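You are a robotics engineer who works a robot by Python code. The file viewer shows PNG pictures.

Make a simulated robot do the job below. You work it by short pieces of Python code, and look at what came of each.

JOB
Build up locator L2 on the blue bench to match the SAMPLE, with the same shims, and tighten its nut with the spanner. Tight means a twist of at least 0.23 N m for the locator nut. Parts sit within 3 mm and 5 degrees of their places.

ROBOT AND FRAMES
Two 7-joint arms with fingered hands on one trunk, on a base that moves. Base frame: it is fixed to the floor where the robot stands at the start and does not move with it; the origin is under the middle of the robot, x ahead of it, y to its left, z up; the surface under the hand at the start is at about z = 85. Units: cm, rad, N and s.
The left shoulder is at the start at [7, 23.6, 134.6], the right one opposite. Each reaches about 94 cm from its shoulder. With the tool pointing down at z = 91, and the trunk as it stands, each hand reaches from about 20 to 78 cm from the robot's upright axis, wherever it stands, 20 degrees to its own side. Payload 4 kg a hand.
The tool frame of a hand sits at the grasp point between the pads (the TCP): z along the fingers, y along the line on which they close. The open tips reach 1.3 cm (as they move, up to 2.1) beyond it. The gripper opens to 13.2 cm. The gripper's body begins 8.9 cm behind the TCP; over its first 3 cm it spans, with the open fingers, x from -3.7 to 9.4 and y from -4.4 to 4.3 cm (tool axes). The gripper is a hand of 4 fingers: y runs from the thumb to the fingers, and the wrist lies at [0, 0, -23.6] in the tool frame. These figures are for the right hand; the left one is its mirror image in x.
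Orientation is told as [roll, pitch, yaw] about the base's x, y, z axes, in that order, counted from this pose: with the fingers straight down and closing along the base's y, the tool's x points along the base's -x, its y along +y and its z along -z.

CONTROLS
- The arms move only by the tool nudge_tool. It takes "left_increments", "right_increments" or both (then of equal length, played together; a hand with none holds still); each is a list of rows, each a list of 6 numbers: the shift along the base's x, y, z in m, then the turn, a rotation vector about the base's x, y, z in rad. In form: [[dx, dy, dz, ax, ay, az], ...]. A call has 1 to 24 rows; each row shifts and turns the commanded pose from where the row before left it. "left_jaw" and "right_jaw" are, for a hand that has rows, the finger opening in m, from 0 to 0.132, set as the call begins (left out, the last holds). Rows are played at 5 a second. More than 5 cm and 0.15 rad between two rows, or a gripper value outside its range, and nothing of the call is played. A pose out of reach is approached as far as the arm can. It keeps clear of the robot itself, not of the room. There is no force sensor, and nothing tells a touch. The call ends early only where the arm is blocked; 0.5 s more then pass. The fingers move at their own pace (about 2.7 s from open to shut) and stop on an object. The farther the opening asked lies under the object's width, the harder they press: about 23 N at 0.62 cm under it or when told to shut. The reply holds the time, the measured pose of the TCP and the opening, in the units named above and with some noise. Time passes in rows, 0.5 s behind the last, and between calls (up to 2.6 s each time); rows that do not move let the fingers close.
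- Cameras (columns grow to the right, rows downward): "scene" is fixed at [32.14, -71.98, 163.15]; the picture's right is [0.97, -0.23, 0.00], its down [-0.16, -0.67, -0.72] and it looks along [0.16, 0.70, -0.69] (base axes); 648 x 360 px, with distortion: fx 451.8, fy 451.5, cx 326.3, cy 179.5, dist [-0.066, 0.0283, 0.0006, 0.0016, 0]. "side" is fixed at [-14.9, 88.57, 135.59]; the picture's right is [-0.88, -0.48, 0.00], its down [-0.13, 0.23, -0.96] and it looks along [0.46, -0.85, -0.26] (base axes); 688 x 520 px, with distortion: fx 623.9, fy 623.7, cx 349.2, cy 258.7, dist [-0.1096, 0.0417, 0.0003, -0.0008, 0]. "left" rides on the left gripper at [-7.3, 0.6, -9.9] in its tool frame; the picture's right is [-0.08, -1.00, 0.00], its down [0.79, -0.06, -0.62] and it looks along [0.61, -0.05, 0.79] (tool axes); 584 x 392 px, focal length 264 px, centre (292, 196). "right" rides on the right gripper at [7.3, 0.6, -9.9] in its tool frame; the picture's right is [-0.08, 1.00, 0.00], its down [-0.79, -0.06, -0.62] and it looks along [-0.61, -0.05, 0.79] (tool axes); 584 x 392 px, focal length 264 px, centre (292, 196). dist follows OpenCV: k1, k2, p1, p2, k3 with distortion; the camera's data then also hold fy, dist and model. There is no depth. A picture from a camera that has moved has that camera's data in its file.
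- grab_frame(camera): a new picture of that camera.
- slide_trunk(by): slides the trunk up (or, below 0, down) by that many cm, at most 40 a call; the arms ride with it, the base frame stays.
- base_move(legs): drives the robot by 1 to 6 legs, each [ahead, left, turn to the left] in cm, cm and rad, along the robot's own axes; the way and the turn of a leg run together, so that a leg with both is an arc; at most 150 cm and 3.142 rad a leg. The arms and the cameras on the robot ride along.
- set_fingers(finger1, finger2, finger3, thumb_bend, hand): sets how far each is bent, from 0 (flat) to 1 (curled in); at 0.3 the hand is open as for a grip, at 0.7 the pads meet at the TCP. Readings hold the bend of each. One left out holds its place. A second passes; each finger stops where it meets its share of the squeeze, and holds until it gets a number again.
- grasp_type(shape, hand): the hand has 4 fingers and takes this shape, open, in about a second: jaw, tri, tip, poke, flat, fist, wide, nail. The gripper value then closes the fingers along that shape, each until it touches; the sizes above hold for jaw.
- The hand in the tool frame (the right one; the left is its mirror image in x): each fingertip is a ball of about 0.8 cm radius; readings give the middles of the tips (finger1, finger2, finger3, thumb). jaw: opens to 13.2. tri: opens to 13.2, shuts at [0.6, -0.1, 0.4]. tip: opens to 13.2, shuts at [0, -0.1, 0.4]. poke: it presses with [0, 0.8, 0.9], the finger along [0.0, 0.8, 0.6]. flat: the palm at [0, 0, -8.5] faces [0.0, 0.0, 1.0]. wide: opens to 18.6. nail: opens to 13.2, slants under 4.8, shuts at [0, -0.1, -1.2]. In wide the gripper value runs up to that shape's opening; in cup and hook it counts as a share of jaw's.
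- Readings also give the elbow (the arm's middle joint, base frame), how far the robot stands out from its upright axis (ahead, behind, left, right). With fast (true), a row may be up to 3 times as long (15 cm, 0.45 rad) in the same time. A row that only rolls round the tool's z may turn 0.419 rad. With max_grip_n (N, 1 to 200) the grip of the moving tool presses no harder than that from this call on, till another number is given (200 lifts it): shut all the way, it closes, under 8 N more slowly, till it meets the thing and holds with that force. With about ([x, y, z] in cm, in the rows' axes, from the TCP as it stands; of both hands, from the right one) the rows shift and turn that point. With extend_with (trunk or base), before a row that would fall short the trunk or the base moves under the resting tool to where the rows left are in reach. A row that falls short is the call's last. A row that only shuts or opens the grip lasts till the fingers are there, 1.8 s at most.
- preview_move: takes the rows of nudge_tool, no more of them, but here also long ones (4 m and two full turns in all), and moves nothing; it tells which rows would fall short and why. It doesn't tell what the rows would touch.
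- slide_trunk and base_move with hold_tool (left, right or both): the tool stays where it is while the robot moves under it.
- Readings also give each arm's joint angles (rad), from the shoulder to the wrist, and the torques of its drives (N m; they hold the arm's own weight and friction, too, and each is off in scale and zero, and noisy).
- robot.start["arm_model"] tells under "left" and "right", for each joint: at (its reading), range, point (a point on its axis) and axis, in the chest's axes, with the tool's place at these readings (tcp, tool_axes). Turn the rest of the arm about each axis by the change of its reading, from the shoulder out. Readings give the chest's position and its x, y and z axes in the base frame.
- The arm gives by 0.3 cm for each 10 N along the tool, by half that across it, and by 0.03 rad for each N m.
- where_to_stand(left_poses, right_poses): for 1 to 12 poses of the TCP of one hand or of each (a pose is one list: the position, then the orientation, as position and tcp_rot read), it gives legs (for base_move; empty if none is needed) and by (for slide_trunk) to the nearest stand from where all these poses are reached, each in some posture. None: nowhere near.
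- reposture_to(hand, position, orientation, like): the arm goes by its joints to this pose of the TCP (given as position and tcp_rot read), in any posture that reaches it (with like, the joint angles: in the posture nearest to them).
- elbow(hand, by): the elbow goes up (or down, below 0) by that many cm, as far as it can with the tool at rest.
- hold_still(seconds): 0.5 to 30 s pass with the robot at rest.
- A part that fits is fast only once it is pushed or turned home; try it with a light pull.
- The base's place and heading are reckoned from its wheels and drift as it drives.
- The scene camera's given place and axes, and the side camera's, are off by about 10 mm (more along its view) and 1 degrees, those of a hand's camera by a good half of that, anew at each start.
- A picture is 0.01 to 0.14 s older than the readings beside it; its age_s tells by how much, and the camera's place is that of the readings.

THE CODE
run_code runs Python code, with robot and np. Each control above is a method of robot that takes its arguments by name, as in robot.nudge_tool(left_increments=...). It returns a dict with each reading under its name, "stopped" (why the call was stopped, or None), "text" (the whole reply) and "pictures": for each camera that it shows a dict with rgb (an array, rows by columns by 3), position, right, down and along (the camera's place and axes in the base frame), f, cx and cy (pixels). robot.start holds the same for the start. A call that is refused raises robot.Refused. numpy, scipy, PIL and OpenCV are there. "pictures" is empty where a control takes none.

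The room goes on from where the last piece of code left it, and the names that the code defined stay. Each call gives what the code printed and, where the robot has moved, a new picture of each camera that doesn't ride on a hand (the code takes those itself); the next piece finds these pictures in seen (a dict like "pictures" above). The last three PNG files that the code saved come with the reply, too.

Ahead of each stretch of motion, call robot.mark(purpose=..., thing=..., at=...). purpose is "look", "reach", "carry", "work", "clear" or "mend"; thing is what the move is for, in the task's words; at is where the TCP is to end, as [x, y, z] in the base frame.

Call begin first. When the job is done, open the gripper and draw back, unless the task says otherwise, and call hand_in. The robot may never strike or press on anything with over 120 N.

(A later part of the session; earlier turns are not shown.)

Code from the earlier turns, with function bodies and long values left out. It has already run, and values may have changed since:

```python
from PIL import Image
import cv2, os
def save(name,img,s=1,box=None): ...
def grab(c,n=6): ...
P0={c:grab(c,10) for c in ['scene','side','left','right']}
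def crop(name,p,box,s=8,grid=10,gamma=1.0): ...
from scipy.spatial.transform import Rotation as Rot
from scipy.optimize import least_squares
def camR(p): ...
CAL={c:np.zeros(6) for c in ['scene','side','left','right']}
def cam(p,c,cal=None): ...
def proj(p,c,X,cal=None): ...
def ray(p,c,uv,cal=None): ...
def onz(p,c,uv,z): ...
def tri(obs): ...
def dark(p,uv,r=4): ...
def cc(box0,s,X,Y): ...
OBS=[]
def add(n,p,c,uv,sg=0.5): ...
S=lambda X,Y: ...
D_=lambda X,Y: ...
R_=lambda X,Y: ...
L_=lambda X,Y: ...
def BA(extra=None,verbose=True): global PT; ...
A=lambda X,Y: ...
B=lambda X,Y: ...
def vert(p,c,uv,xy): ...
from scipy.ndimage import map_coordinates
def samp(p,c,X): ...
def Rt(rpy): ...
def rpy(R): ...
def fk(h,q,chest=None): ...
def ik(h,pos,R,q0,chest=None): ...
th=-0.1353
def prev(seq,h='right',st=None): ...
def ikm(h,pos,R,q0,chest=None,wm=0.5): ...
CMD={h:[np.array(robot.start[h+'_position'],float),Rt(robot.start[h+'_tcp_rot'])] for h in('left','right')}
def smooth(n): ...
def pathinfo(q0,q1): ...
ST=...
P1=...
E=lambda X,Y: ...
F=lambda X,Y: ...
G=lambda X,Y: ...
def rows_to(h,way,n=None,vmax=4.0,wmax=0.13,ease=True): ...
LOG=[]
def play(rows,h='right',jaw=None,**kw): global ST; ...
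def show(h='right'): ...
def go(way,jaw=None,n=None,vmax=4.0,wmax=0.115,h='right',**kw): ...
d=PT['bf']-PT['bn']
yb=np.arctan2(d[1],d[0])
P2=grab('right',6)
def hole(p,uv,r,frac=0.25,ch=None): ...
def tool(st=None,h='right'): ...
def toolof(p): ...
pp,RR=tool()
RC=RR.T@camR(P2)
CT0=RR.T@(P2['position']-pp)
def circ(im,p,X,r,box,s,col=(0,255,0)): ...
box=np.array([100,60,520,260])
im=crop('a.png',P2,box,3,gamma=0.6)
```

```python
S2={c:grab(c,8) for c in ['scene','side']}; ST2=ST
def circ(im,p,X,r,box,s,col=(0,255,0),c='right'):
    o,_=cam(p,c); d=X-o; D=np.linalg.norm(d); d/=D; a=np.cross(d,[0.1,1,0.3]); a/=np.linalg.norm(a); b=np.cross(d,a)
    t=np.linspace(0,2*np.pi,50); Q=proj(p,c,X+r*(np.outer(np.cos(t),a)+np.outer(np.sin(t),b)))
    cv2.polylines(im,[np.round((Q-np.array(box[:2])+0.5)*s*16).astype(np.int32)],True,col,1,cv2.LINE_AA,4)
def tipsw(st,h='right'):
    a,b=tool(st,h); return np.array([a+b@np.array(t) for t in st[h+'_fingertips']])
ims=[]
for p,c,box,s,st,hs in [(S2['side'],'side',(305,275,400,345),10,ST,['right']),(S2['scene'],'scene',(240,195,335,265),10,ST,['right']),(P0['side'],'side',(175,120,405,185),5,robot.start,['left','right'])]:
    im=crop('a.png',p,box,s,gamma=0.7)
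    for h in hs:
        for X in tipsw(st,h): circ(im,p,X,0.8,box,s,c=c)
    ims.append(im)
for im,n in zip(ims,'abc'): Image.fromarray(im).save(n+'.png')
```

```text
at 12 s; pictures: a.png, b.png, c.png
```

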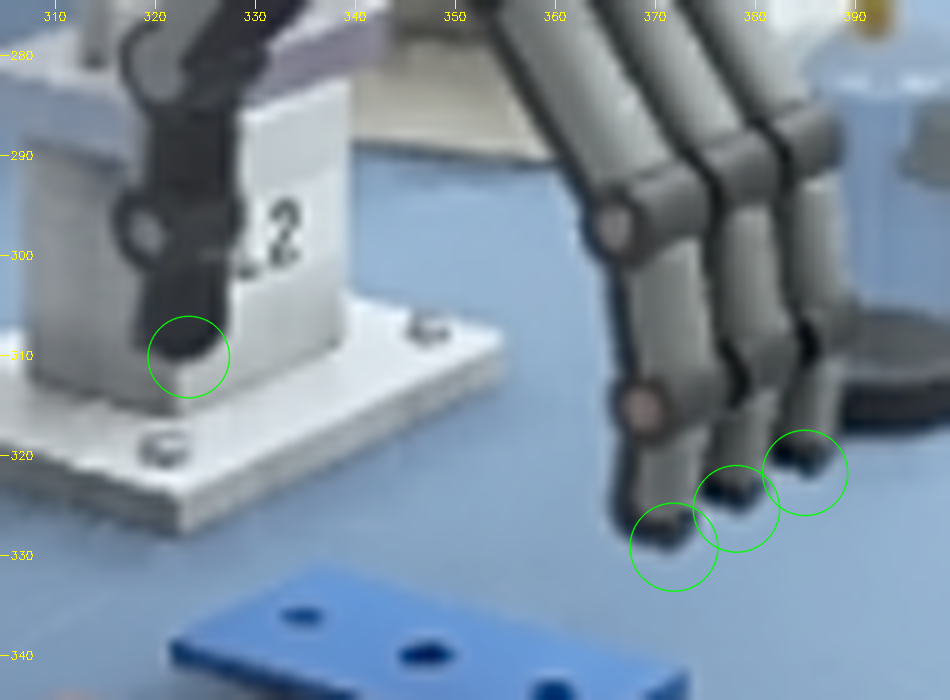

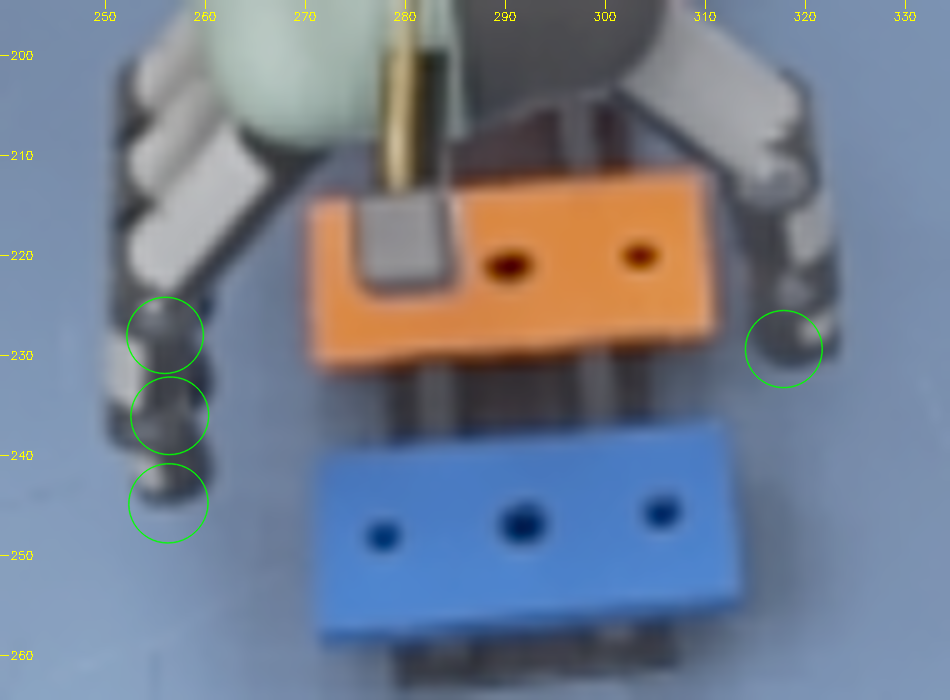

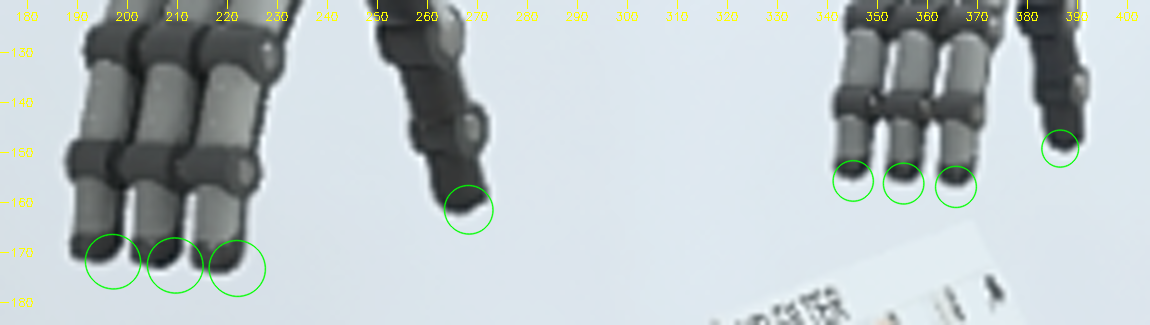

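```python
TIP=[] # (pose key, state, hand, finger index, picture, cam, uv, sigma)
hp={id(P0['right']):'r0',id(P0['left']):'l0',id(P1):'r1',id(P2):'r2'}
PSIG={'r0':(0.25,0.004),'l0':(0.25,0.004),'r1':(0.08,0.002),'r2':(0.08,0.002)}
K=lambda X,Y:cc((100,60),3,X,Y)
for i,uv in enumerate([K(1078,158),K(1024,320),K(986,445),K(160,374)]): TIP.append(('r2',ST2,'right',i,P2,'right',uv,2.0))
K=lambda X,Y:cc((305,275),10,X,Y)
for i,uv in enumerate([K(797,432),K(727,466),K(657,507),K(181,320)]): TIP.append(('r2',ST2,'right',i,S2['side'],'side',uv,0.8))
K=lambda X,Y:cc((240,195),10,X,Y)
for i,uv in [(0,K(172,466)),(3,K(793,327))]: TIP.append(('r2',ST2,'right',i,S2['scene'],'scene',uv,0.8))
K=lambda X,Y:cc((175,120),5,X,Y)
for i,uv in enumerate([K(956,165),K(903,162),K(852,159),K(1063,131)]): TIP.append(('r0',robot.start,'right',i,P0['side'],'side',uv,0.8))
for i,uv in enumerate([K(97,237),K(156,241),K(217,246),K(461,189)]): TIP.append(('l0',robot.start,'left',i,P0['side'],'side',uv,0.8))
PE={}
def pert(p,e):
    q=dict(p); R=Rot.from_rotvec(e[3:]).as_matrix(); q['position']=np.array(p['position'])+e[:3]
    for k in('right','down','along'): q[k]=R@np.array(p[k])
    return q
from scipy.sparse import lil_matrix
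def BA(verbose=[],tipw=1.0,extra=None):
    global PT,TD
    names=sorted({o[0] for o in OBS if sum(q[0]==o[0] for q in OBS)>1}); ni={n:i for i,n in enumerate(names)}
    cams=list(CAL); keys=list(PSIG); nk=len(keys)
    X0=np.array([PT[n] if n in PT else tri([(o[1],o[2],o[3]) for o in OBS if o[0]==n]) for n in names])
    grp={}
    for n,p,c,uv,sg in OBS:
        if n in ni: grp.setdefault(id(p),[p,c,[],[],[]]); g=grp[id(p)]; g[2].append(ni[n]); g[3].append(uv); g[4].append(sg)
    def res(x):
        cal={c:x[6*i:6*i+6] for i,c in enumerate(cams)}; pe={k:x[24+6*i:30+6*i] for i,k in enumerate(keys)}; td=x[24+6*nk]; XX=x[25+6*nk:].reshape(-1,3); X=dict(zip(names,XX))
        r=[]
        for k,(p,c,ii,uv,sg) in grp.items():
            q=pert(p,pe[hp[k]]) if k in hp else p
            r.append(((proj(q,c,XX[ii],cal[c])-np.array(uv))/np.array(sg)[:,None]).ravel())
        for k,st,h,i,p,c,uv,sg in TIP:
            t=np.array(st[h+'_fingertips'][i])+[0,0,td]
            if c==h:
                Y=np.array(p['position'])+camR(p)@RC.T@(t-CT0); r.append((proj(p,c,Y,cal[c])-uv)/sg*tipw)
            else:
                a,b=tool(st,h); r.append((proj(p,c,a+b@t+pe[k][:3],cal[c])-uv)/sg*tipw)
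        for c in cams:
            k=1 if c in('scene','side') else 0.55
            r.append(cal[c]/(k*np.array([.8,.8,1.2,.015,.015,.015])))
        for k in keys: r.append(pe[k]/np.repeat(PSIG[k],3))
        r.append([td/TDS])
        for g in (['Tnl','Tfl','Tfr','Tnr'],['Bnl','Bfl','Bfr','Bnr','Cnr','Cnl'],['kl','kc','kr'],['gf','gc','gn'],['rf','rc','rn'],['of','oc','on'],['bf','bc','bn']):
            z=np.array([X[a][2] for a in g]); r.append((z-z.mean())/0.02)
        for a,b in [('gf','gn'),('rf','rn'),('of','on'),('bf','bn'),('pl','pr')]: r.append([(np.linalg.norm(X[a]-X[b])-6)/0.03])
        r.append(np.array([X['bc'][2]-X['gc'][2]-0.1,X['gc'][2]-X['rc'][2]-0.1,X['rc'][2]-X['oc'][2]-0.1])/0.05)
        if extra: r.append(extra(X,cal))
        return np.concatenate(r)
    x0=np.concatenate([np.concatenate([CAL[c] for c in cams]),np.concatenate([PE.get(k,np.zeros(6)) for k in keys]),[0],X0.ravel()])
    s=least_squares(res,x0,x_scale='jac',max_nfev=15)
    for i,c in enumerate(cams): CAL[c]=s.x[6*i:6*i+6]
    for i,k in enumerate(keys): PE[k]=s.x[24+6*i:30+6*i]
    TD=s.x[24+6*nk]; PT=dict(zip(names,s.x[25+6*nk:].reshape(-1,3)))
    print('cost',round(s.cost,1),'td',round(TD,2)); print(CAL); print(PE); print('cam offset in tool',RC@CAL['right'][:3])
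    for n in verbose: print(n,PT[n],[(o[2],np.round(proj(pert(o[1],PE[hp[id(o[1])]]) if id(o[1]) in hp else o[1],o[2],PT[n])-o[3],1).tolist()) for o in OBS if o[0]==n])
TDS=0.02; BA(['bf','bc','bn','rc','stud','Bnl','nut'])
TDS=1.0; BA(['bf','bc','bn','rc','stud','Bnl','nut'])
```

```text
cost 37.0 td -0.0
{'scene': array([ 1.024, -0.517,  0.033,  0.022, -0.009,  0.015]), 'side': array([-0.052,  0.935,  0.532, -0.004, -0.003, -0.005]), 'left': array([ 0.163, -0.513,  0.445,  0.017, -0.002,  0.008]), 'right': array([-0.073,  0.25 ,  1.148, -0.001, -0.002, -0.003])}
{'r0': array([-0.056, -0.013,  0.111,  0.002, -0.002, -0.   ]), 'l0': array([-0.007, -0.117, -0.001, -0.001, -0.004, -0.002]), 'r1': array([ 0.065, -0.046, -0.006, -0.001, -0.   ,  0.   ]), 'r2': array([-0.069,  0.058,  0.001,  0.   ,  0.001, -0.   ])}
cam offset in tool [-0.895 -0.141  0.752]
bf [ 42.054 -10.322  87.044] [('scene', [0.0, -0.1]), ('side', [0.2, 0.0]), ('left', [-0.0, -0.1]), ('right', [-0.0, 0.0]), ('right', [-0.0, -0.0]), ('right', [0.1, -0.0])]
bc [39.074 -9.919 87.037] [('scene', [-0.0, -0.0]), ('side', [0.1, -0.1]), ('left', [0.0, -0.0]), ('right', [-0.1, 0.0]), ('right', [0.0, 0.1])]
bn [36.095 -9.52  87.044] [('scene', [0.0, 0.0]), ('side', [0.1, 0.0]), ('left', [-0.0, -0.0]), ('right', [-0.0, -0.0]), ('right', [-0.1, 0.0])]
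rc [41.176  5.569 86.841] [('scene', [-0.1, -0.2]), ('side', [0.1, -0.0]), ('left', [-0.0, -0.0]), ('right', [-0.0, -0.0])]
stud [ 52.384 -23.159  97.964] [('side', [0.1, 0.1]), ('scene', [-0.1, 0.4]), ('right', [0.1, 0.2])]
Bnl [ 48.756 -16.621  86.211] [('scene', [-0.0, 0.1]), ('side', [-0.4, -0.3]), ('right', [-0.1, 0.3]), ('left', [-0.2, 0.4]), ('right', [-0.0, -0.1])]
nut [58.322 -2.586 85.898] [('scene', [-0.2, 0.1]), ('right', [-0.0, 0.1]), ('side', [-0.0, 0.0]), ('right', [-0.0, 0.1])]
cost 35.8 td -0.48
{'scene': array([ 1.003, -0.826, -0.26 ,  0.022, -0.009,  0.015]), 'side': array([-0.067,  0.492,  0.441, -0.004, -0.002, -0.004]), 'left': array([ 0.162, -0.281,  0.065,  0.016, -0.001,  0.008]), 'right': array([-0.068,  0.54 ,  0.775, -0.001, -0.002, -0.003])}
{'r0': array([-0.062, -0.012,  0.101,  0.002, -0.002, -0.   ]), 'l0': array([-0.03 , -0.104, -0.004, -0.001, -0.004, -0.002]), 'r1': array([ 0.064, -0.046, -0.01 , -0.001, -0.   ,  0.   ]), 'r2': array([-0.066,  0.056, -0.001,  0.   ,  0.001, -0.   ])}
cam offset in tool [-0.894 -0.136  0.279]
bf [ 42.057 -10.324  87.522] [('scene', [0.0, -0.1]), ('side', [0.2, 0.0]), ('left', [-0.0, -0.1]), ('right', [-0.0, 0.0]), ('right', [-0.0, -0.0]), ('right', [0.1, -0.0])]
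bc [39.078 -9.921 87.515] [('scene', [-0.0, -0.0]), ('side', [0.1, -0.1]), ('left', [0.0, -0.0]), ('right', [-0.1, 0.0]), ('right', [0.0, 0.1])]
bn [36.1   -9.522 87.521] [('scene', [0.0, 0.0]), ('side', [0.1, 0.0]), ('left', [-0.0, -0.0]), ('right', [-0.0, -0.0]), ('right', [-0.1, 0.0])]
rc [41.183  5.563 87.319] [('scene', [-0.1, -0.1]), ('side', [0.1, -0.0]), ('left', [-0.0, -0.0]), ('right', [-0.0, -0.0])]
stud [ 52.379 -23.16   98.441] [('side', [0.1, 0.1]), ('scene', [-0.1, 0.4]), ('right', [0.0, 0.2])]
Bnl [ 48.756 -16.623  86.693] [('scene', [-0.0, 0.1]), ('side', [-0.4, -0.3]), ('right', [-0.1, 0.3]), ('left', [-0.2, 0.4]), ('right', [-0.0, -0.1])]
nut [58.322 -2.593 86.38 ] [('scene', [-0.2, 0.1]), ('right', [-0.0, 0.1]), ('side', [-0.0, 0.0]), ('right', [-0.0, 0.1])]
at 12 s; pictures: none, as the robot has not moved
```

```python
TDS=0.02; BA()
def intool(p,X):
    a,b=toolof(p); return (X-a)@b
c=onz(P2,'right',(284.58,124.62),PT['bc'][2]); a,b=toolof(P2); print('shim',c,'tool',a,rpy(b))
f=onz(P2,'right',(235.09,128.40),PT['bc'][2]); n_=onz(P2,'right',(334.96,120.93),PT['bc'][2]); yy=np.arctan2((f-n_)[1],(f-n_)[0]); print(yy,np.linalg.norm(f-n_))
tg=np.array([c[0],c[1],87.24])+ (CMD['right'][0]-a)*[0.5,0.5,0.5]
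print(tg)
go([(tg+[0,0,2.5],yy+np.pi/2),(tg,yy+np.pi/2)],jaw=10.4,vmax=2.0)
P3=grab('right',4); crop('a.png',P3,(0,0,584,392),2,grid=20)
```

```text
cost 37.0 td -0.0
{'scene': array([ 1.024, -0.517,  0.033,  0.022, -0.009,  0.015]), 'side': array([-0.052,  0.935,  0.532, -0.004, -0.003, -0.005]), 'left': array([ 0.163, -0.513,  0.445,  0.017, -0.002,  0.008]), 'right': array([-0.073,  0.25 ,  1.148, -0.001, -0.002, -0.003])}
{'r0': array([-0.056, -0.013,  0.111,  0.002, -0.002, -0.   ]), 'l0': array([-0.007, -0.117, -0.001, -0.001, -0.004, -0.002]), 'r1': array([ 0.065, -0.046, -0.006, -0.001, -0.   ,  0.   ]), 'r2': array([-0.069,  0.058,  0.001,  0.   ,  0.001, -0.   ])}
cam offset in tool [-0.895 -0.141  0.752]
shim [39.153 -9.986 87.037] tool [38.58 -9.86 93.05] [0.001 0.005 1.434]
-0.13310790791436117 6.0277598950442695
[ 39.223 -10.011  87.215]
t 13.1 cmd [ 39.22 -10.01  87.22] [0.    0.    1.438] is [39.25, -9.93, 87.18] [0.001, 0.005, 1.434] w 10.04
  tips [[2.25, 5.94, 0.51], [0.03, 5.96, 0.56], [-2.3, 5.85, 0.49], [0.0, -6.13, 0.37]] bend [0.39, 0.39, 0.39, 0.4]
  q [1.655, 0.342, -2.224, 2.018, -0.97, -0.182, 0.157] tq [18.15, 1.35, 6.21, 0.1, 0.16, -0.04, 0.09] elbow [40.42, -32.81, 135.1] chest [0.45, 0.14, 134.09]
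at 13 s; pictures: scene, side, a.png
```

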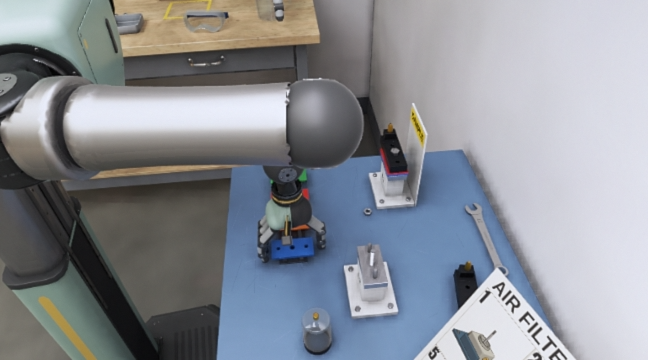

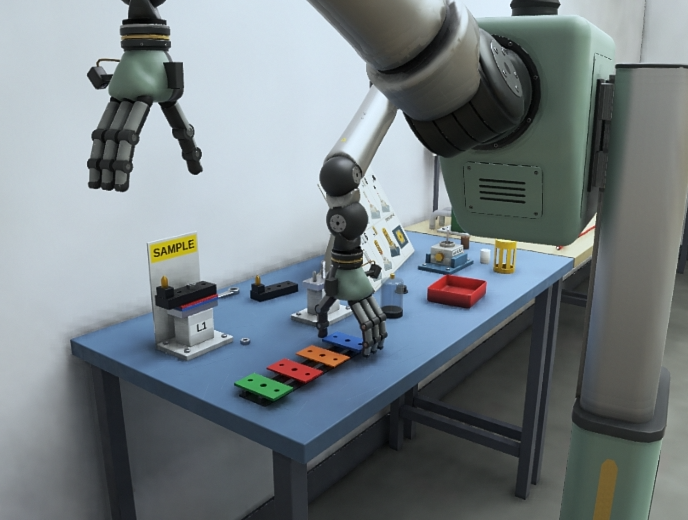

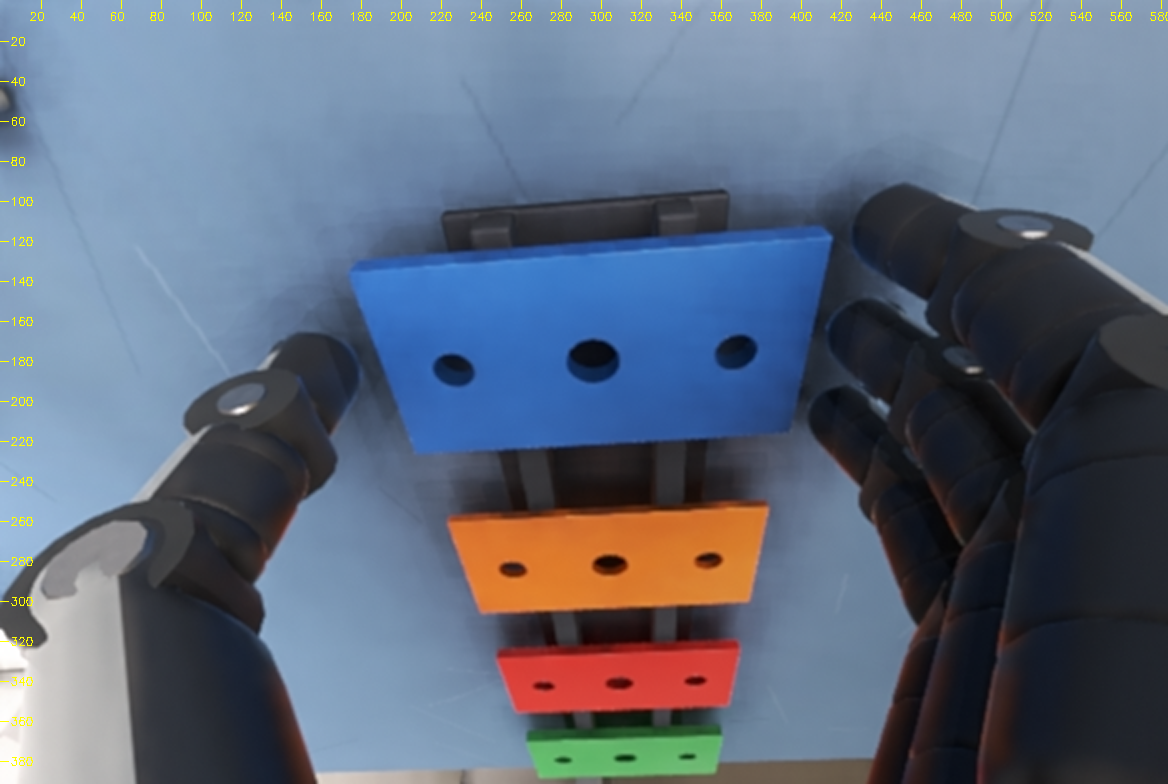

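```python
def grab(c,n=6):
    acc=[];P=[];RS=[]
    for i in range(n):
        r=robot.grab_frame(camera=c); p=r['pictures'][c]; acc.append(p['rgb'].astype(float));P.append(p);RS.append(r)
    q=dict(P[-1]); q['rgb']=np.clip(np.mean(acc,0),0,255).astype(np.uint8)
    for k in ['position','right','down','along']:
        q[k]=np.mean([p[k] for p in P],0)
    q['rs']=RS
    return q
P3=grab('right',10)
print([ (r.get('right_position'),r['pictures']['right']['position']) for r in P3['rs'][:4]]); print(P3['rs'][0].keys())
```

```text
[(None, array([ 37.69, -16.97,  96.95])), (None, array([ 37.69, -16.97,  96.95])), (None, array([ 37.69, -16.97,  96.95])), (None, array([ 37.69, -16.97,  96.95]))]
dict_keys(['stopped', 'text', 'taken', 'pictures'])
at 13 s; pictures: none, as the robot has not moved
```

```python
a,b=tool(); print(b.T@(P3['position']-a), b.T@camR(P3)); print(P3['rs'][0]['text'])
def camtool():
    d=CAL['right']; return CT0+RC@d[:3], RC@Rot.from_rotvec(d[3:]).as_matrix()
Kh=np.array([[263.9,0,291.5],[0,263.9,195.5],[0,0,1]])
def pnp(Xo,uv,R_init,t_init,sg=None):
    """pose of an object in the tool frame"""
    o,Rc=camtool(); Xo=np.array(Xo,float); uv=np.array(uv,float)
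    def f(x):
        Y=((Xo@(Rot.from_rotvec(x[3:]).as_matrix()@R_init).T+x[:3])-o)@Rc
        return (Y[:,:2]/Y[:,2:]*263.9+[291.5,195.5]-uv).ravel()
    s=least_squares(f,np.r_[t_init,0,0,0]); return s.x[:3],s.x[3:],s.fun
def pt(X):
    o,Rc=camtool(); Y=(np.atleast_2d(X)-o)@Rc; return Y[:,:2]/Y[:,2:]*263.9+[291.5,195.5]
def shimfit(p,t0,r0=np.zeros(3),ch=2,hw=2.2,hl=4.5,show='a.png',sign=1):
    t,r=np.array(t0,float),r0
    Xh=np.array([[0,-3,0],[0,0,0],[0,3,0.]]); uvh=pt(Xh@Rot.from_rotvec(r).as_matrix().T+t)
    uvh=[hole(p,uv,rr,0.2,ch)[0] for uv,rr in zip(uvh,(17,20,17))]
    return np.array(uvh)
uvh=shimfit(P3,[0,0,0.15]); print(uvh)
crop('a.png',P3,(165,100,430,240),4,grid=10,gamma=0.8)
```

```text
[ 7.236  0.595 -9.733] [[-0.076 -0.786 -0.613]
 [ 0.997 -0.06  -0.046]
 [-0.    -0.615  0.788]]
taken
[[226.621 184.519]
 [296.148 179.801]
 [367.467 175.47 ]]
at 13 s; pictures: a.png
```

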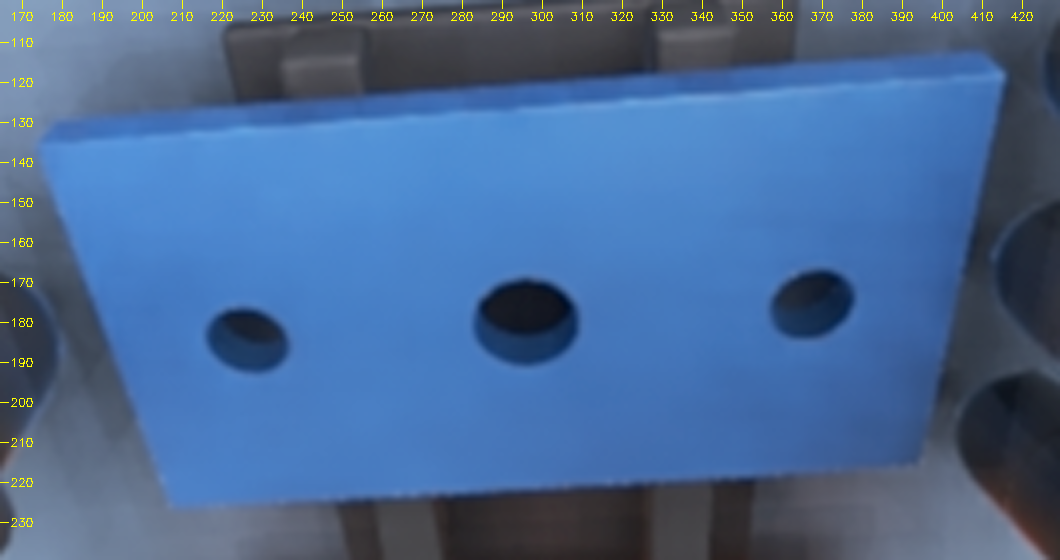

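```python
CT0=np.array([7.28,0.55,-9.83])
K=lambda X,Y:cc((165,100),4,X,Y)
XS=[[0,-3,0],[0,0,0],[0,3,0],[2.2,-4.5,0],[2.2,4.5,0],[-2.2,4.5,0],[-2.2,-4.5,0]]
cor=[K(40,145),K(1005,74),K(921,463),K(170,507)]
print(pnp(XS,list(uvh)+cor,np.eye(3),[0,0,0]))
for n,uv in zip(['bf','bc','bn'],uvh): add(n,P3,'right',uv,0.3)
for n,uv,r in [('of',(256.5,284),11),('oc',(305,281.5),13),('on',(354,279.5),11),('rf',(271.5,342),8),('rc',(309.5,341),10),('rn',(347.5,340),8)]: add(n,P3,'right',hole(P3,uv,r)[0],0.3)
hp[id(P3)]='r3'; PSIG['r3']=(0.08,0.002); BA(['bc','rc','stud'])
print(pnp(XS,list(uvh)+cor,np.eye(3),[0,0,0]))
```

```text
(array([0.081, 0.118, 0.099]), array([ 0.006, -0.077, -0.001]), array([-0.551, -0.71 ,  0.172, -0.504,  0.788, -0.793,  0.716,  1.377, -1.217,  1.723,  2.394, -0.845, -2.267, -0.797]))
cost 39.4 td -0.0
{'scene': array([ 1.026, -0.491, -0.042,  0.022, -0.009,  0.015]), 'side': array([-0.103,  0.963,  0.41 , -0.004, -0.002, -0.004]), 'left': array([ 0.165, -0.513,  0.436,  0.017, -0.002,  0.008]), 'right': array([-0.119,  0.26 ,  1.145, -0.001, -0.002, -0.003])}
{'r0': array([-0.04 ,  0.013,  0.106,  0.002, -0.002, -0.   ]), 'l0': array([ 0.034, -0.079,  0.005, -0.001, -0.004, -0.002]), 'r1': array([ 0.072, -0.024, -0.033, -0.001, -0.   ,  0.   ]), 'r2': array([-0.057,  0.067, -0.04 ,  0.   ,  0.001,  0.   ]), 'r3': array([-0.026, -0.038,  0.068,  0.   ,  0.001, -0.   ])}
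cam offset in tool [-0.898 -0.187  0.743]
bc [39.128 -9.907 86.985] [('scene', [-0.0, -0.0]), ('side', [0.1, -0.1]), ('left', [0.0, -0.0]), ('right', [-0.1, 0.0]), ('right', [0.0, 0.0]), ('right', [-0.0, 0.1])]
rc [41.236  5.601 86.795] [('scene', [-0.1, -0.2]), ('side', [0.1, -0.0]), ('left', [-0.0, -0.0]), ('right', [-0.0, -0.0]), ('right', [-0.0, -0.0])]
stud [ 52.444 -23.171  97.932] [('side', [0.1, 0.0]), ('scene', [-0.1, 0.4]), ('right', [0.1, 0.2])]
(array([0.075, 0.07 , 0.088]), array([ 0.005, -0.078,  0.   ]), array([-0.551, -0.71 ,  0.172, -0.504,  0.788, -0.793,  0.716,  1.377, -1.217,  1.723,  2.394, -0.845, -2.267, -0.797]))
at 13 s; pictures: none, as the robot has not moved
```

```python
Q=np.array([onz(P3,'right',uv,onz(P3,'right',uvh[1],87)[2]) for uv in list(uvh)+cor]); s=6/np.linalg.norm(Q[0]-Q[2])
print([np.linalg.norm(Q[i]-Q[j])*s for i,j in [(3,4),(4,5),(5,6),(6,3)]],s)
robot.mark(purpose='reach',thing='blue shim',at=CMD['right'][0].tolist())
play([[0]*6],jaw=7.5,max_grip_n=12)
P4=grab('right',4); crop('a.png',P4,(100,60,520,260),3,gamma=0.7)
```

```text
[np.float64(8.950107618949191), np.float64(4.735014643039983), np.float64(9.026717454304942), np.float64(4.770615440973227)] 1.0077039249389534
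t 14.4 cmd [ 39.22 -10.01  87.22] [0.    0.    1.438] is [39.1, -9.89, 87.38] [-0.001, 0.005, 1.434] w 8.44
  tips [[2.33, 4.98, 0.44], [-0.05, 4.97, 0.49], [-2.35, 5.02, 0.46], [-0.04, -5.33, 0.38]] bend [0.45, 0.45, 0.45, 0.44]
  q [1.656, 0.344, -2.224, 2.019, -0.97, -0.183, 0.159] tq [17.57, 0.17, 6.12, -0.28, 0.07, -0.06, 0.05] elbow [40.42, -32.81, 135.1] chest [0.43, 0.13, 134.08]
at 14 s; pictures: scene, side, a.png
```

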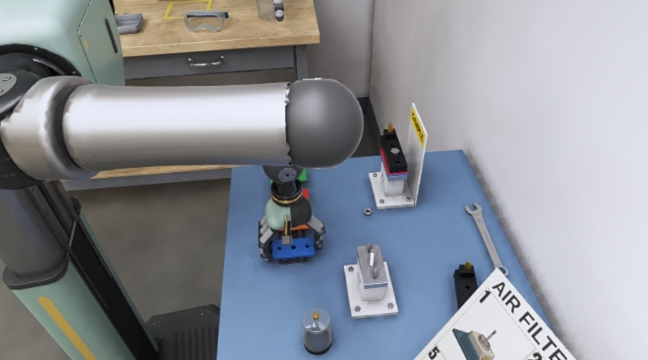

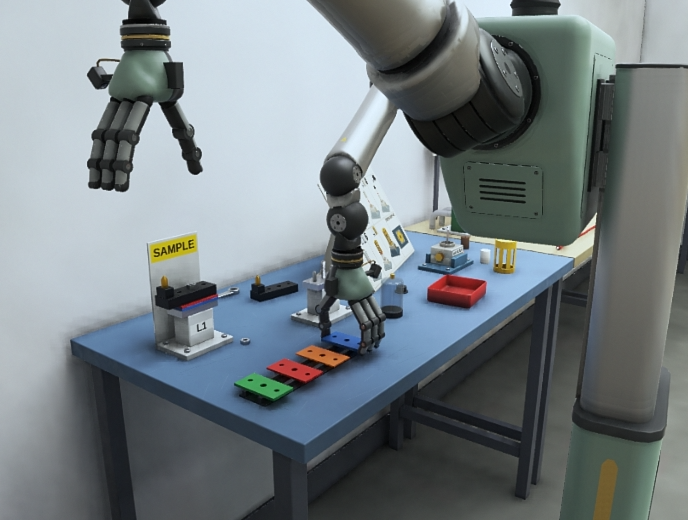

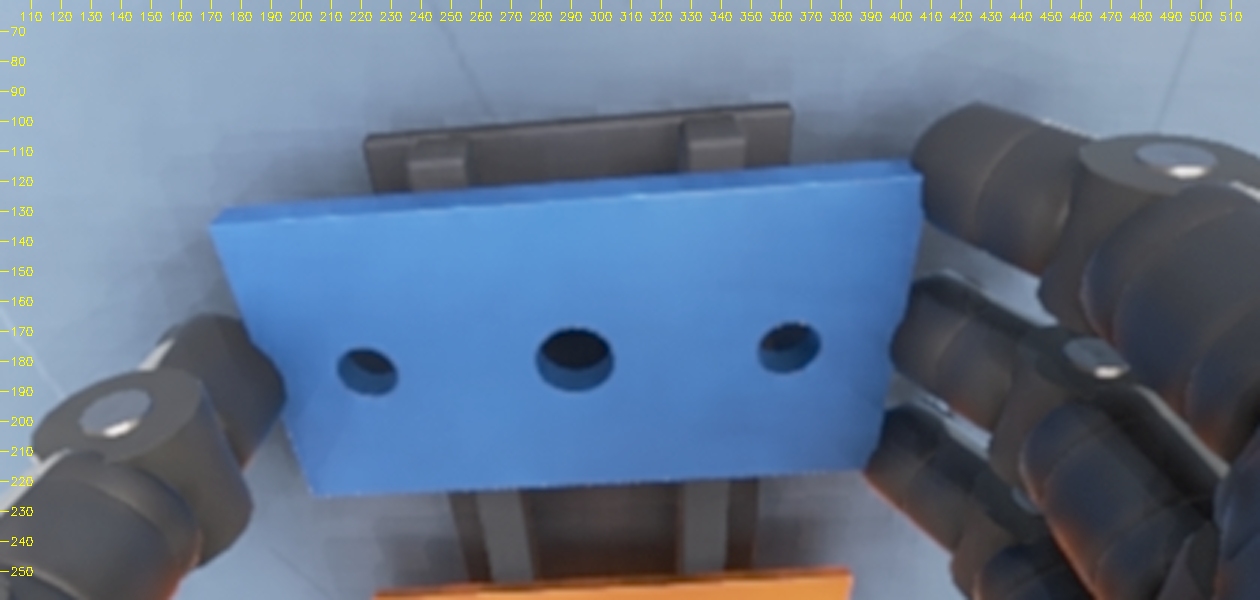

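```python
d=PT['pl']-PT['pr']; print(np.arctan2(-d[0],d[1]),(PT['pl']+PT['pr'])/2,PT['stud'],(PT['Tnl']+PT['Tfl']+PT['Tfr']+PT['Tnr'])/4)
robot.mark(purpose='carry',thing='blue shim onto L2',at=[52.45,-23.15,94.9])
p=CMD['right'][0]
go([(p+[0,0,2.5],1.438),(p+[1.5,-1.5,9],1.15),([47,-18,101],0.35),([52.45,-23.1,101.0],th)])
P5=grab('right',6); crop('a.png',P5,(0,0,584,392),2,grid=20)
```

```text
-0.14040553846889206 [ 52.467 -23.171  96.326] [ 52.444 -23.171  97.932] [ 52.48  -23.169  94.048]
t 18.6 cmd [ 52.45 -23.1  101.  ] [ 0.     0.    -0.135] is [52.56, -23.15, 100.86] [-0.001, -0.001, -0.135] w 8.31
  tips [[2.33, 4.98, 0.44], [-0.05, 4.97, 0.49], [-2.35, 5.02, 0.46], [-0.04, -5.33, 0.38]] bend [0.45, 0.45, 0.45, 0.45]
  q [1.878, 0.695, -2.072, 1.812, -1.223, 0.152, 1.22] tq [20.37, -1.08, 8.26, -2.22, 0.15, -0.06, 0.04] elbow [34.49, -43.35, 141.2] chest [0.54, -0.0, 134.16]
at 19 s; pictures: scene, side, a.png
```

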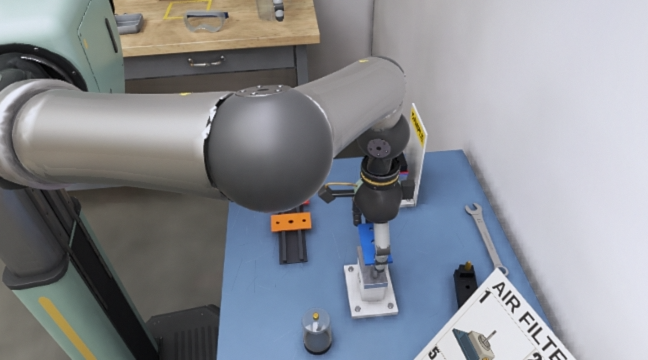

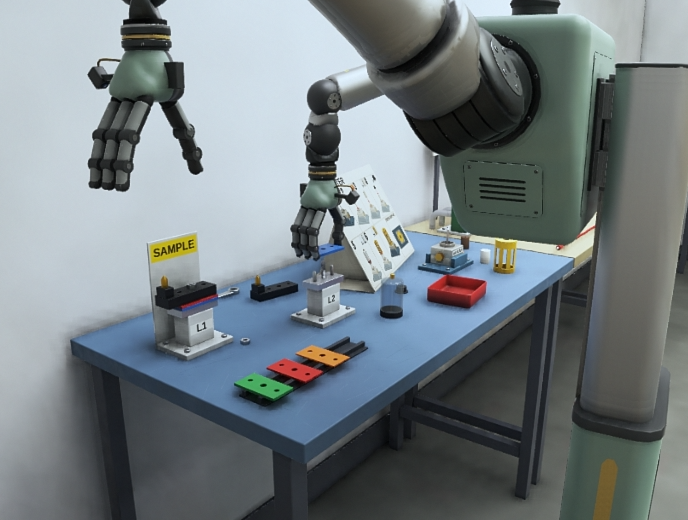

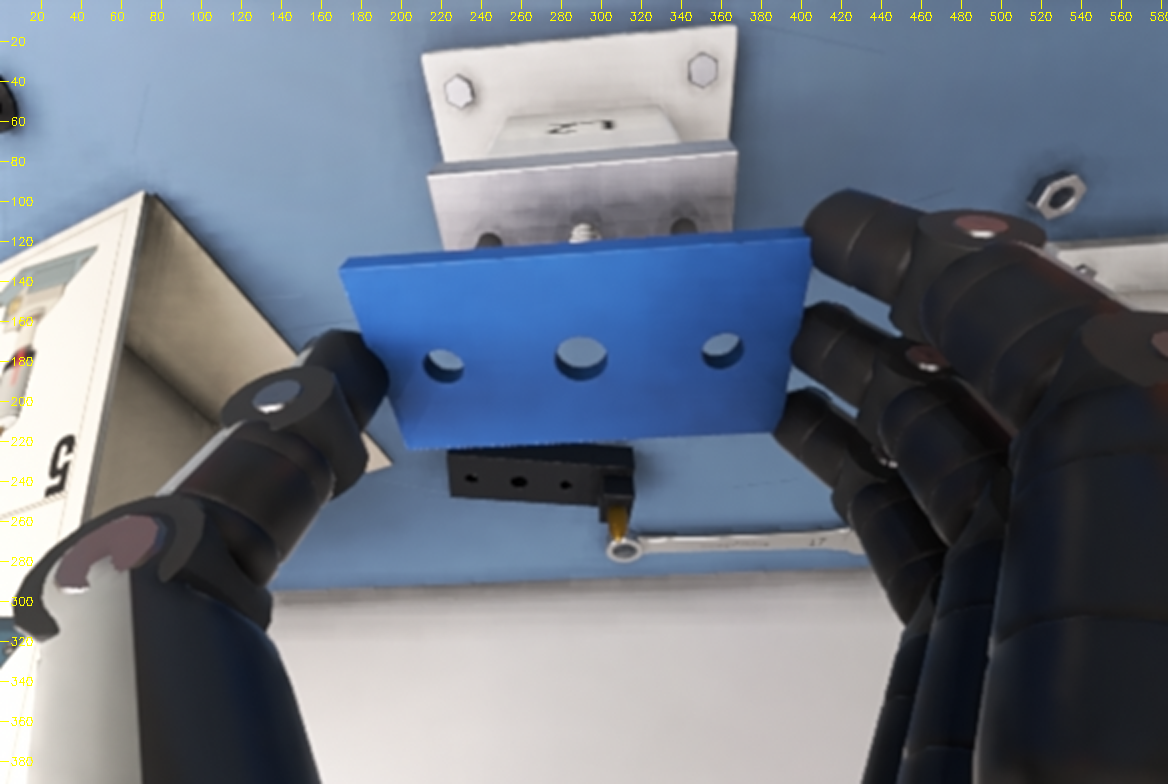

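```python
crop('a.png',P5,(200,5,380,135),7,grid=10)
crop('b.png',P5,(160,100,420,235),5,grid=10,gamma=0.8)
crop('c.png',P5,(490,70,584,150),8,grid=10)
```

```text
at 19 s; pictures: a.png, b.png, c.png
```

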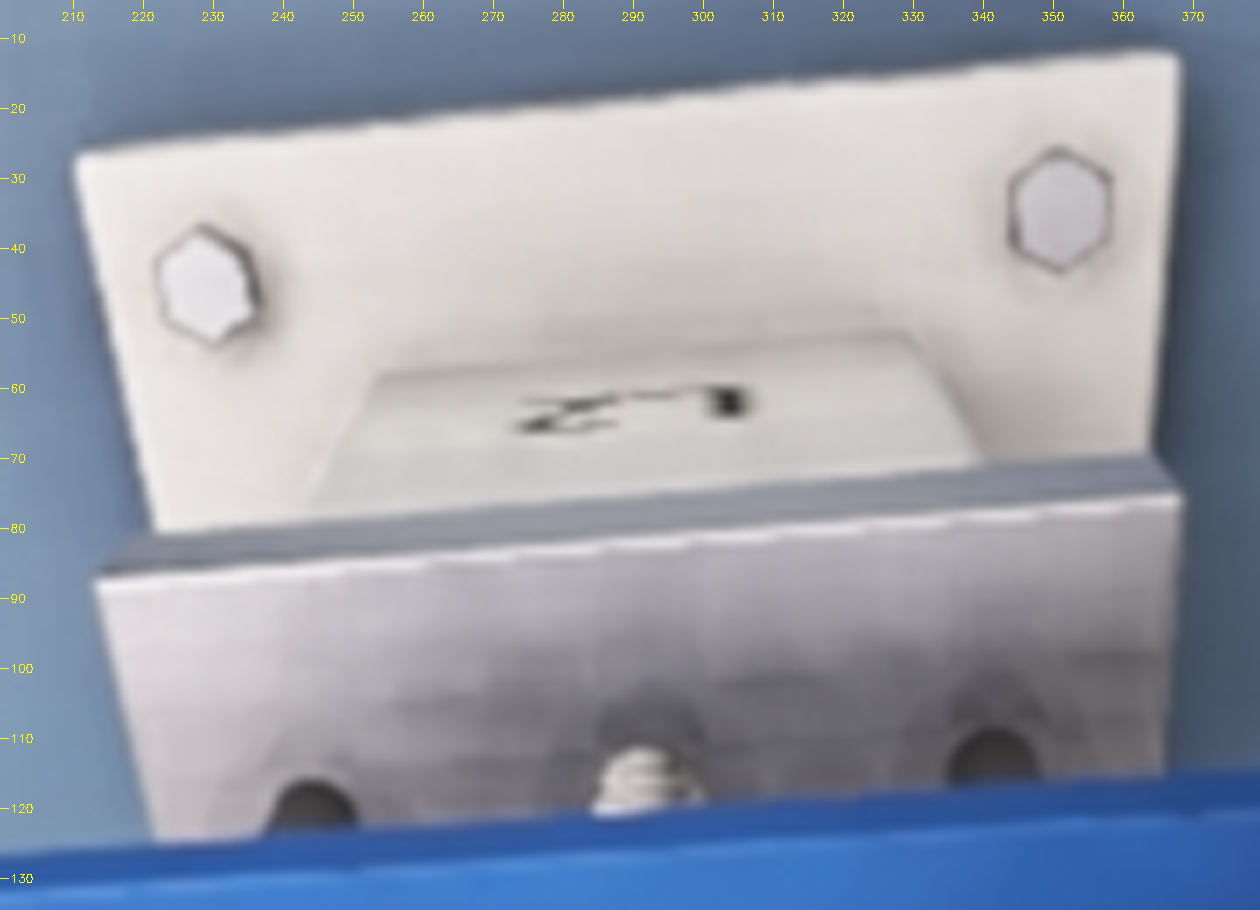

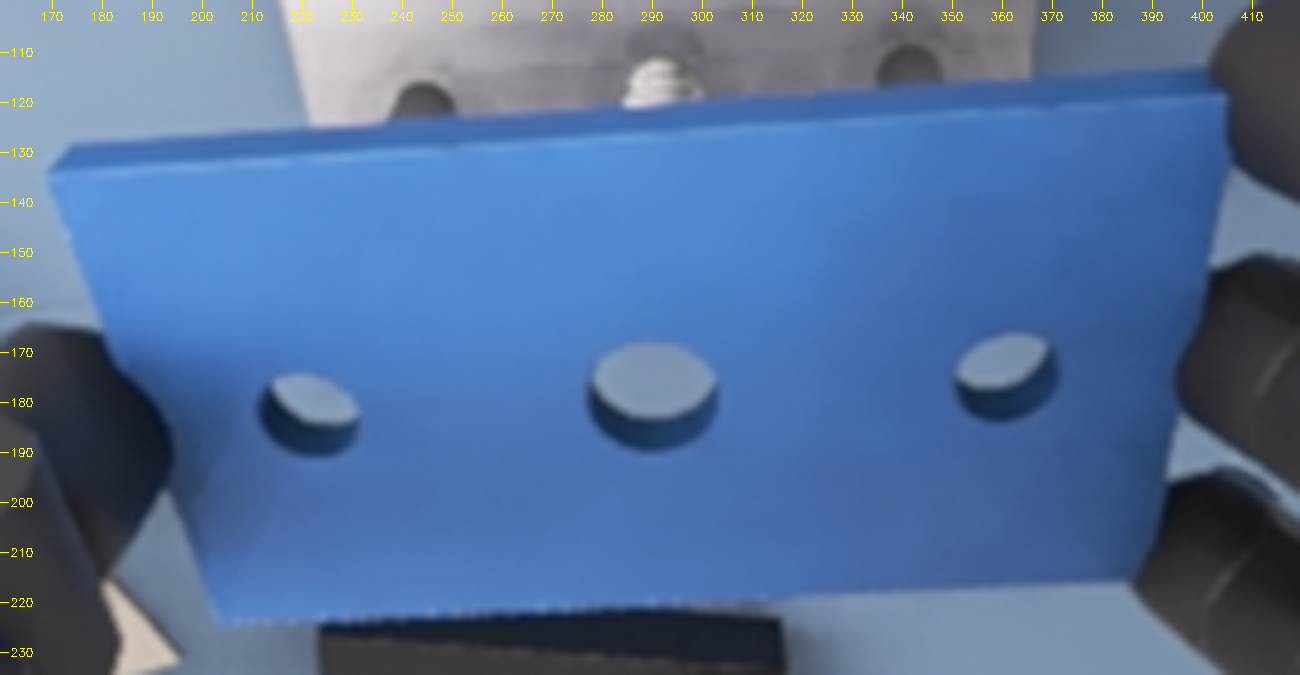

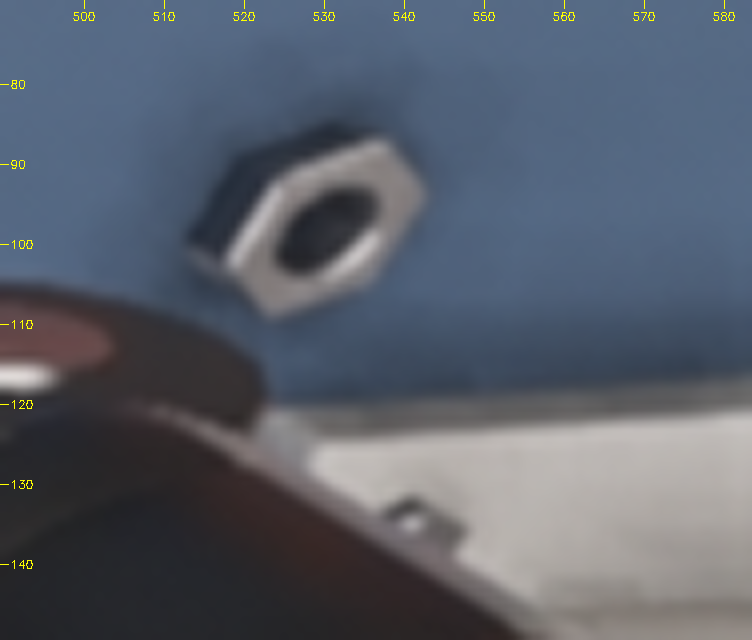

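```python
K=lambda X,Y:cc((200,5),7,X,Y)
L2uv=dict(Tnr=K(93,579),Tnl=K(1184,494),Bnr=K(75,156),Bnl=K(1182,52))
for n,uv in L2uv.items(): add(n,P5,'right',uv,0.5)
add('nut',P5,'right',cc((490,70),8,328,228),0.5)
for n,uv in [('kr',(235.5,238.5)),('kc',(259.5,240.5)),('kl',(282.5,242.5))]: add(n,P5,'right',dark(P5,uv,6 if n=='kc' else 5),0.4)
add('ring',P5,'right',(311.7,275),0.7)
hp[id(P5)]='r5'; PSIG['r5']=(0.08,0.002); BA(['Tnr','Tnl','Tfl','Tfr','Bnr','Bnl','stud','pl','pr','kc','nut'])
K2=lambda X,Y:cc((160,100),5,X,Y)
XS=np.array([[0,-3,0],[0,0,0],[0,3,0],[2.4,-4.5,0],[2.4,4.5,0],[-2.4,4.5,0],[-2.4,-4.5,0]])
uvs=[K2(310,416),K2(652,396),K2(1006,377),K2(46,175),K2(1229,94),K2(218,625)]
tS,rS,e=pnp(XS[[0,1,2,3,4,6]],uvs,np.eye(3),[0,0,0]); print('shim in tool',tS,rS,e)
def T_of(p,key):
    q=pert(p,PE[key]) if key else p; return toolof(q)
a,b=T_of(P5,'r5'); print('tool',a,rpy(b))
for n in ['stud','pl','pr']: print(n,(PT[n]-a)@b)
q=pert(P5,PE['r5']); zT=PT['Tnl'][2]
for uv,r in [(K(312,779),.39),(K(994,728),.39),(K(645,746),.5)]:
    X=(onz(q,'right',uv,zT)-a)@b; print('pin base',X-[r,0,0])
print('plate near edge',[(onz(q,'right',L2uv[n],zT)-a)@b for n in('Tnr','Tnl')])
```

```text
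cost 42.3 td -0.0
{'scene': array([ 1.165, -0.47 ,  0.027,  0.022, -0.01 ,  0.014]), 'side': array([-0.038,  0.927,  0.429, -0.005, -0.003, -0.005]), 'left': array([ 0.186, -0.523,  0.416,  0.016, -0.002,  0.007]), 'right': array([-0.136,  0.272,  1.151, -0.001, -0.001, -0.004])}
{'r0': array([ 0.002,  0.039,  0.072,  0.002, -0.001, -0.   ]), 'l0': array([ 0.051, -0.074, -0.027, -0.   , -0.004, -0.002]), 'r1': array([ 0.092, -0.005, -0.068, -0.001, -0.   ,  0.   ]), 'r2': array([-0.059,  0.077, -0.055,  0.   ,  0.001,  0.   ]), 'r3': array([-0.033, -0.028,  0.051,  0.   ,  0.001, -0.   ]), 'r5': array([-0.018, -0.042,  0.073, -0.001, -0.001,  0.   ])}
cam offset in tool [-0.909 -0.206  0.741]
Tnr [ 49.733 -27.299  94.004] [('scene', [0.3, 0.3]), ('side', [-0.5, -0.4]), ('right', [-0.2, 0.2]), ('left', [-0.2, -0.1]), ('right', [0.6, -0.1]), ('right', [-0.3, 0.0])]
Tnl [ 50.943 -18.391  93.997] [('scene', [0.0, -0.0]), ('side', [-0.3, 0.1]), ('right', [-0.1, 0.3]), ('left', [0.3, 0.3]), ('right', [-0.2, 0.1]), ('right', [0.2, -0.2])]
Tfl [ 55.253 -18.944  94.002] [('scene', [-0.2, -0.5]), ('side', [-0.2, -0.0]), ('right', [-0.1, -0.5]), ('left', [-0.2, -0.2]), ('right', [-0.5, 0.1])]
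Tfr [ 54.102 -27.883  94.003] [('scene', [0.4, 0.0]), ('right', [0.1, -0.2]), ('right', [0.0, -0.1])]
Bnr [ 47.255 -28.475  86.131] [('scene', [0.1, 0.0]), ('right', [0.5, 0.1]), ('left', [-0.5, 0.1]), ('right', [-0.1, -0.2]), ('right', [-0.2, 0.2])]
Bnl [ 48.825 -16.595  86.128] [('scene', [0.0, 0.2]), ('side', [-0.4, -0.3]), ('right', [-0.1, 0.3]), ('left', [-0.1, 0.4]), ('right', [-0.1, -0.2]), ('right', [0.2, -0.0])]
stud [ 52.464 -23.134  97.894] [('side', [0.1, 0.0]), ('scene', [-0.1, 0.4]), ('right', [0.1, 0.2])]
pl [ 52.907 -20.166  96.269] [('side', [0.1, 0.2]), ('right', [0.0, 0.0]), ('left', [-0.1, 0.0]), ('scene', [0.1, -0.3]), ('right', [-0.1, 0.2])]
pr [ 52.069 -26.1    96.307] [('side', [0.2, 0.2]), ('right', [0.1, 0.0]), ('right', [-0.2, -0.0])]
kc [ 70.195 -31.237  87.047] [('side', [-0.0, -0.0]), ('right', [-0.2, 0.0]), ('right', [0.1, -0.0])]
nut [58.37  -2.52  85.828] [('scene', [-0.3, 0.0]), ('right', [0.0, -0.1]), ('side', [0.0, 0.0]), ('right', [0.1, 0.0]), ('right', [-0.0, 0.2])]
shim in tool [-0.091 -0.222  0.368] [ 0.003 -0.009  0.003] [ 0.17   0.347 -0.016  0.251 -1.058 -0.137  0.184 -0.16   0.621 -0.228 -0.015 -0.01 ]
tool [ 52.539 -23.027 100.877] [-0.002 -0.004 -0.137]
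stud [ 0.072 -0.109  2.982]
pl [0.045 2.895 4.6  ]
pr [ 0.068 -3.098  4.577]
pin base [ 0.013 -3.082  6.885]
pin base [0.032 2.936 6.871]
pin base [-0.015 -0.11   6.878]
plate near edge [array([ 2.228, -4.582,  6.881]), array([2.231, 4.383, 6.859])]
at 19 s; pictures: none, as the robot has not moved
```

```python
def rel(dt,dyaw=0,n=None,jaw=None,vmax=1.0,**kw):
    """shift given in the tool frame"""
    p,R=CMD['right']; return go([(p+R@np.array(dt,float),Rot.from_rotvec([0,0,dyaw]).as_matrix()@R)],n=n,jaw=jaw,vmax=vmax,**kw)
rel([0.13,0.13,1.75],0.0,n=3)
P6=grab('right',6)
crop('a.png',P6,(190,0,395,135),6,grid=10)
crop('b.png',P6,(160,100,420,235),5,grid=10,gamma=0.8)
```

```text
t 19.5 cmd [ 52.34 -22.95  99.25] [ 0.     0.    -0.135] is [52.28, -23.04, 99.32] [-0.001, -0.001, -0.133] w 8.31
  tips [[2.33, 4.98, 0.44], [-0.05, 4.97, 0.49], [-2.35, 5.02, 0.46], [-0.04, -5.33, 0.38]] bend [0.45, 0.45, 0.45, 0.45]
  q [1.845, 0.691, -2.079, 1.806, -1.203, 0.124, 1.22] tq [20.43, -1.15, 8.61, -2.32, 0.18, -0.02, 0.05] elbow [34.78, -43.8, 140.64] chest [0.56, -0.01, 134.16]
at 20 s; pictures: scene, side, a.png, b.png
```

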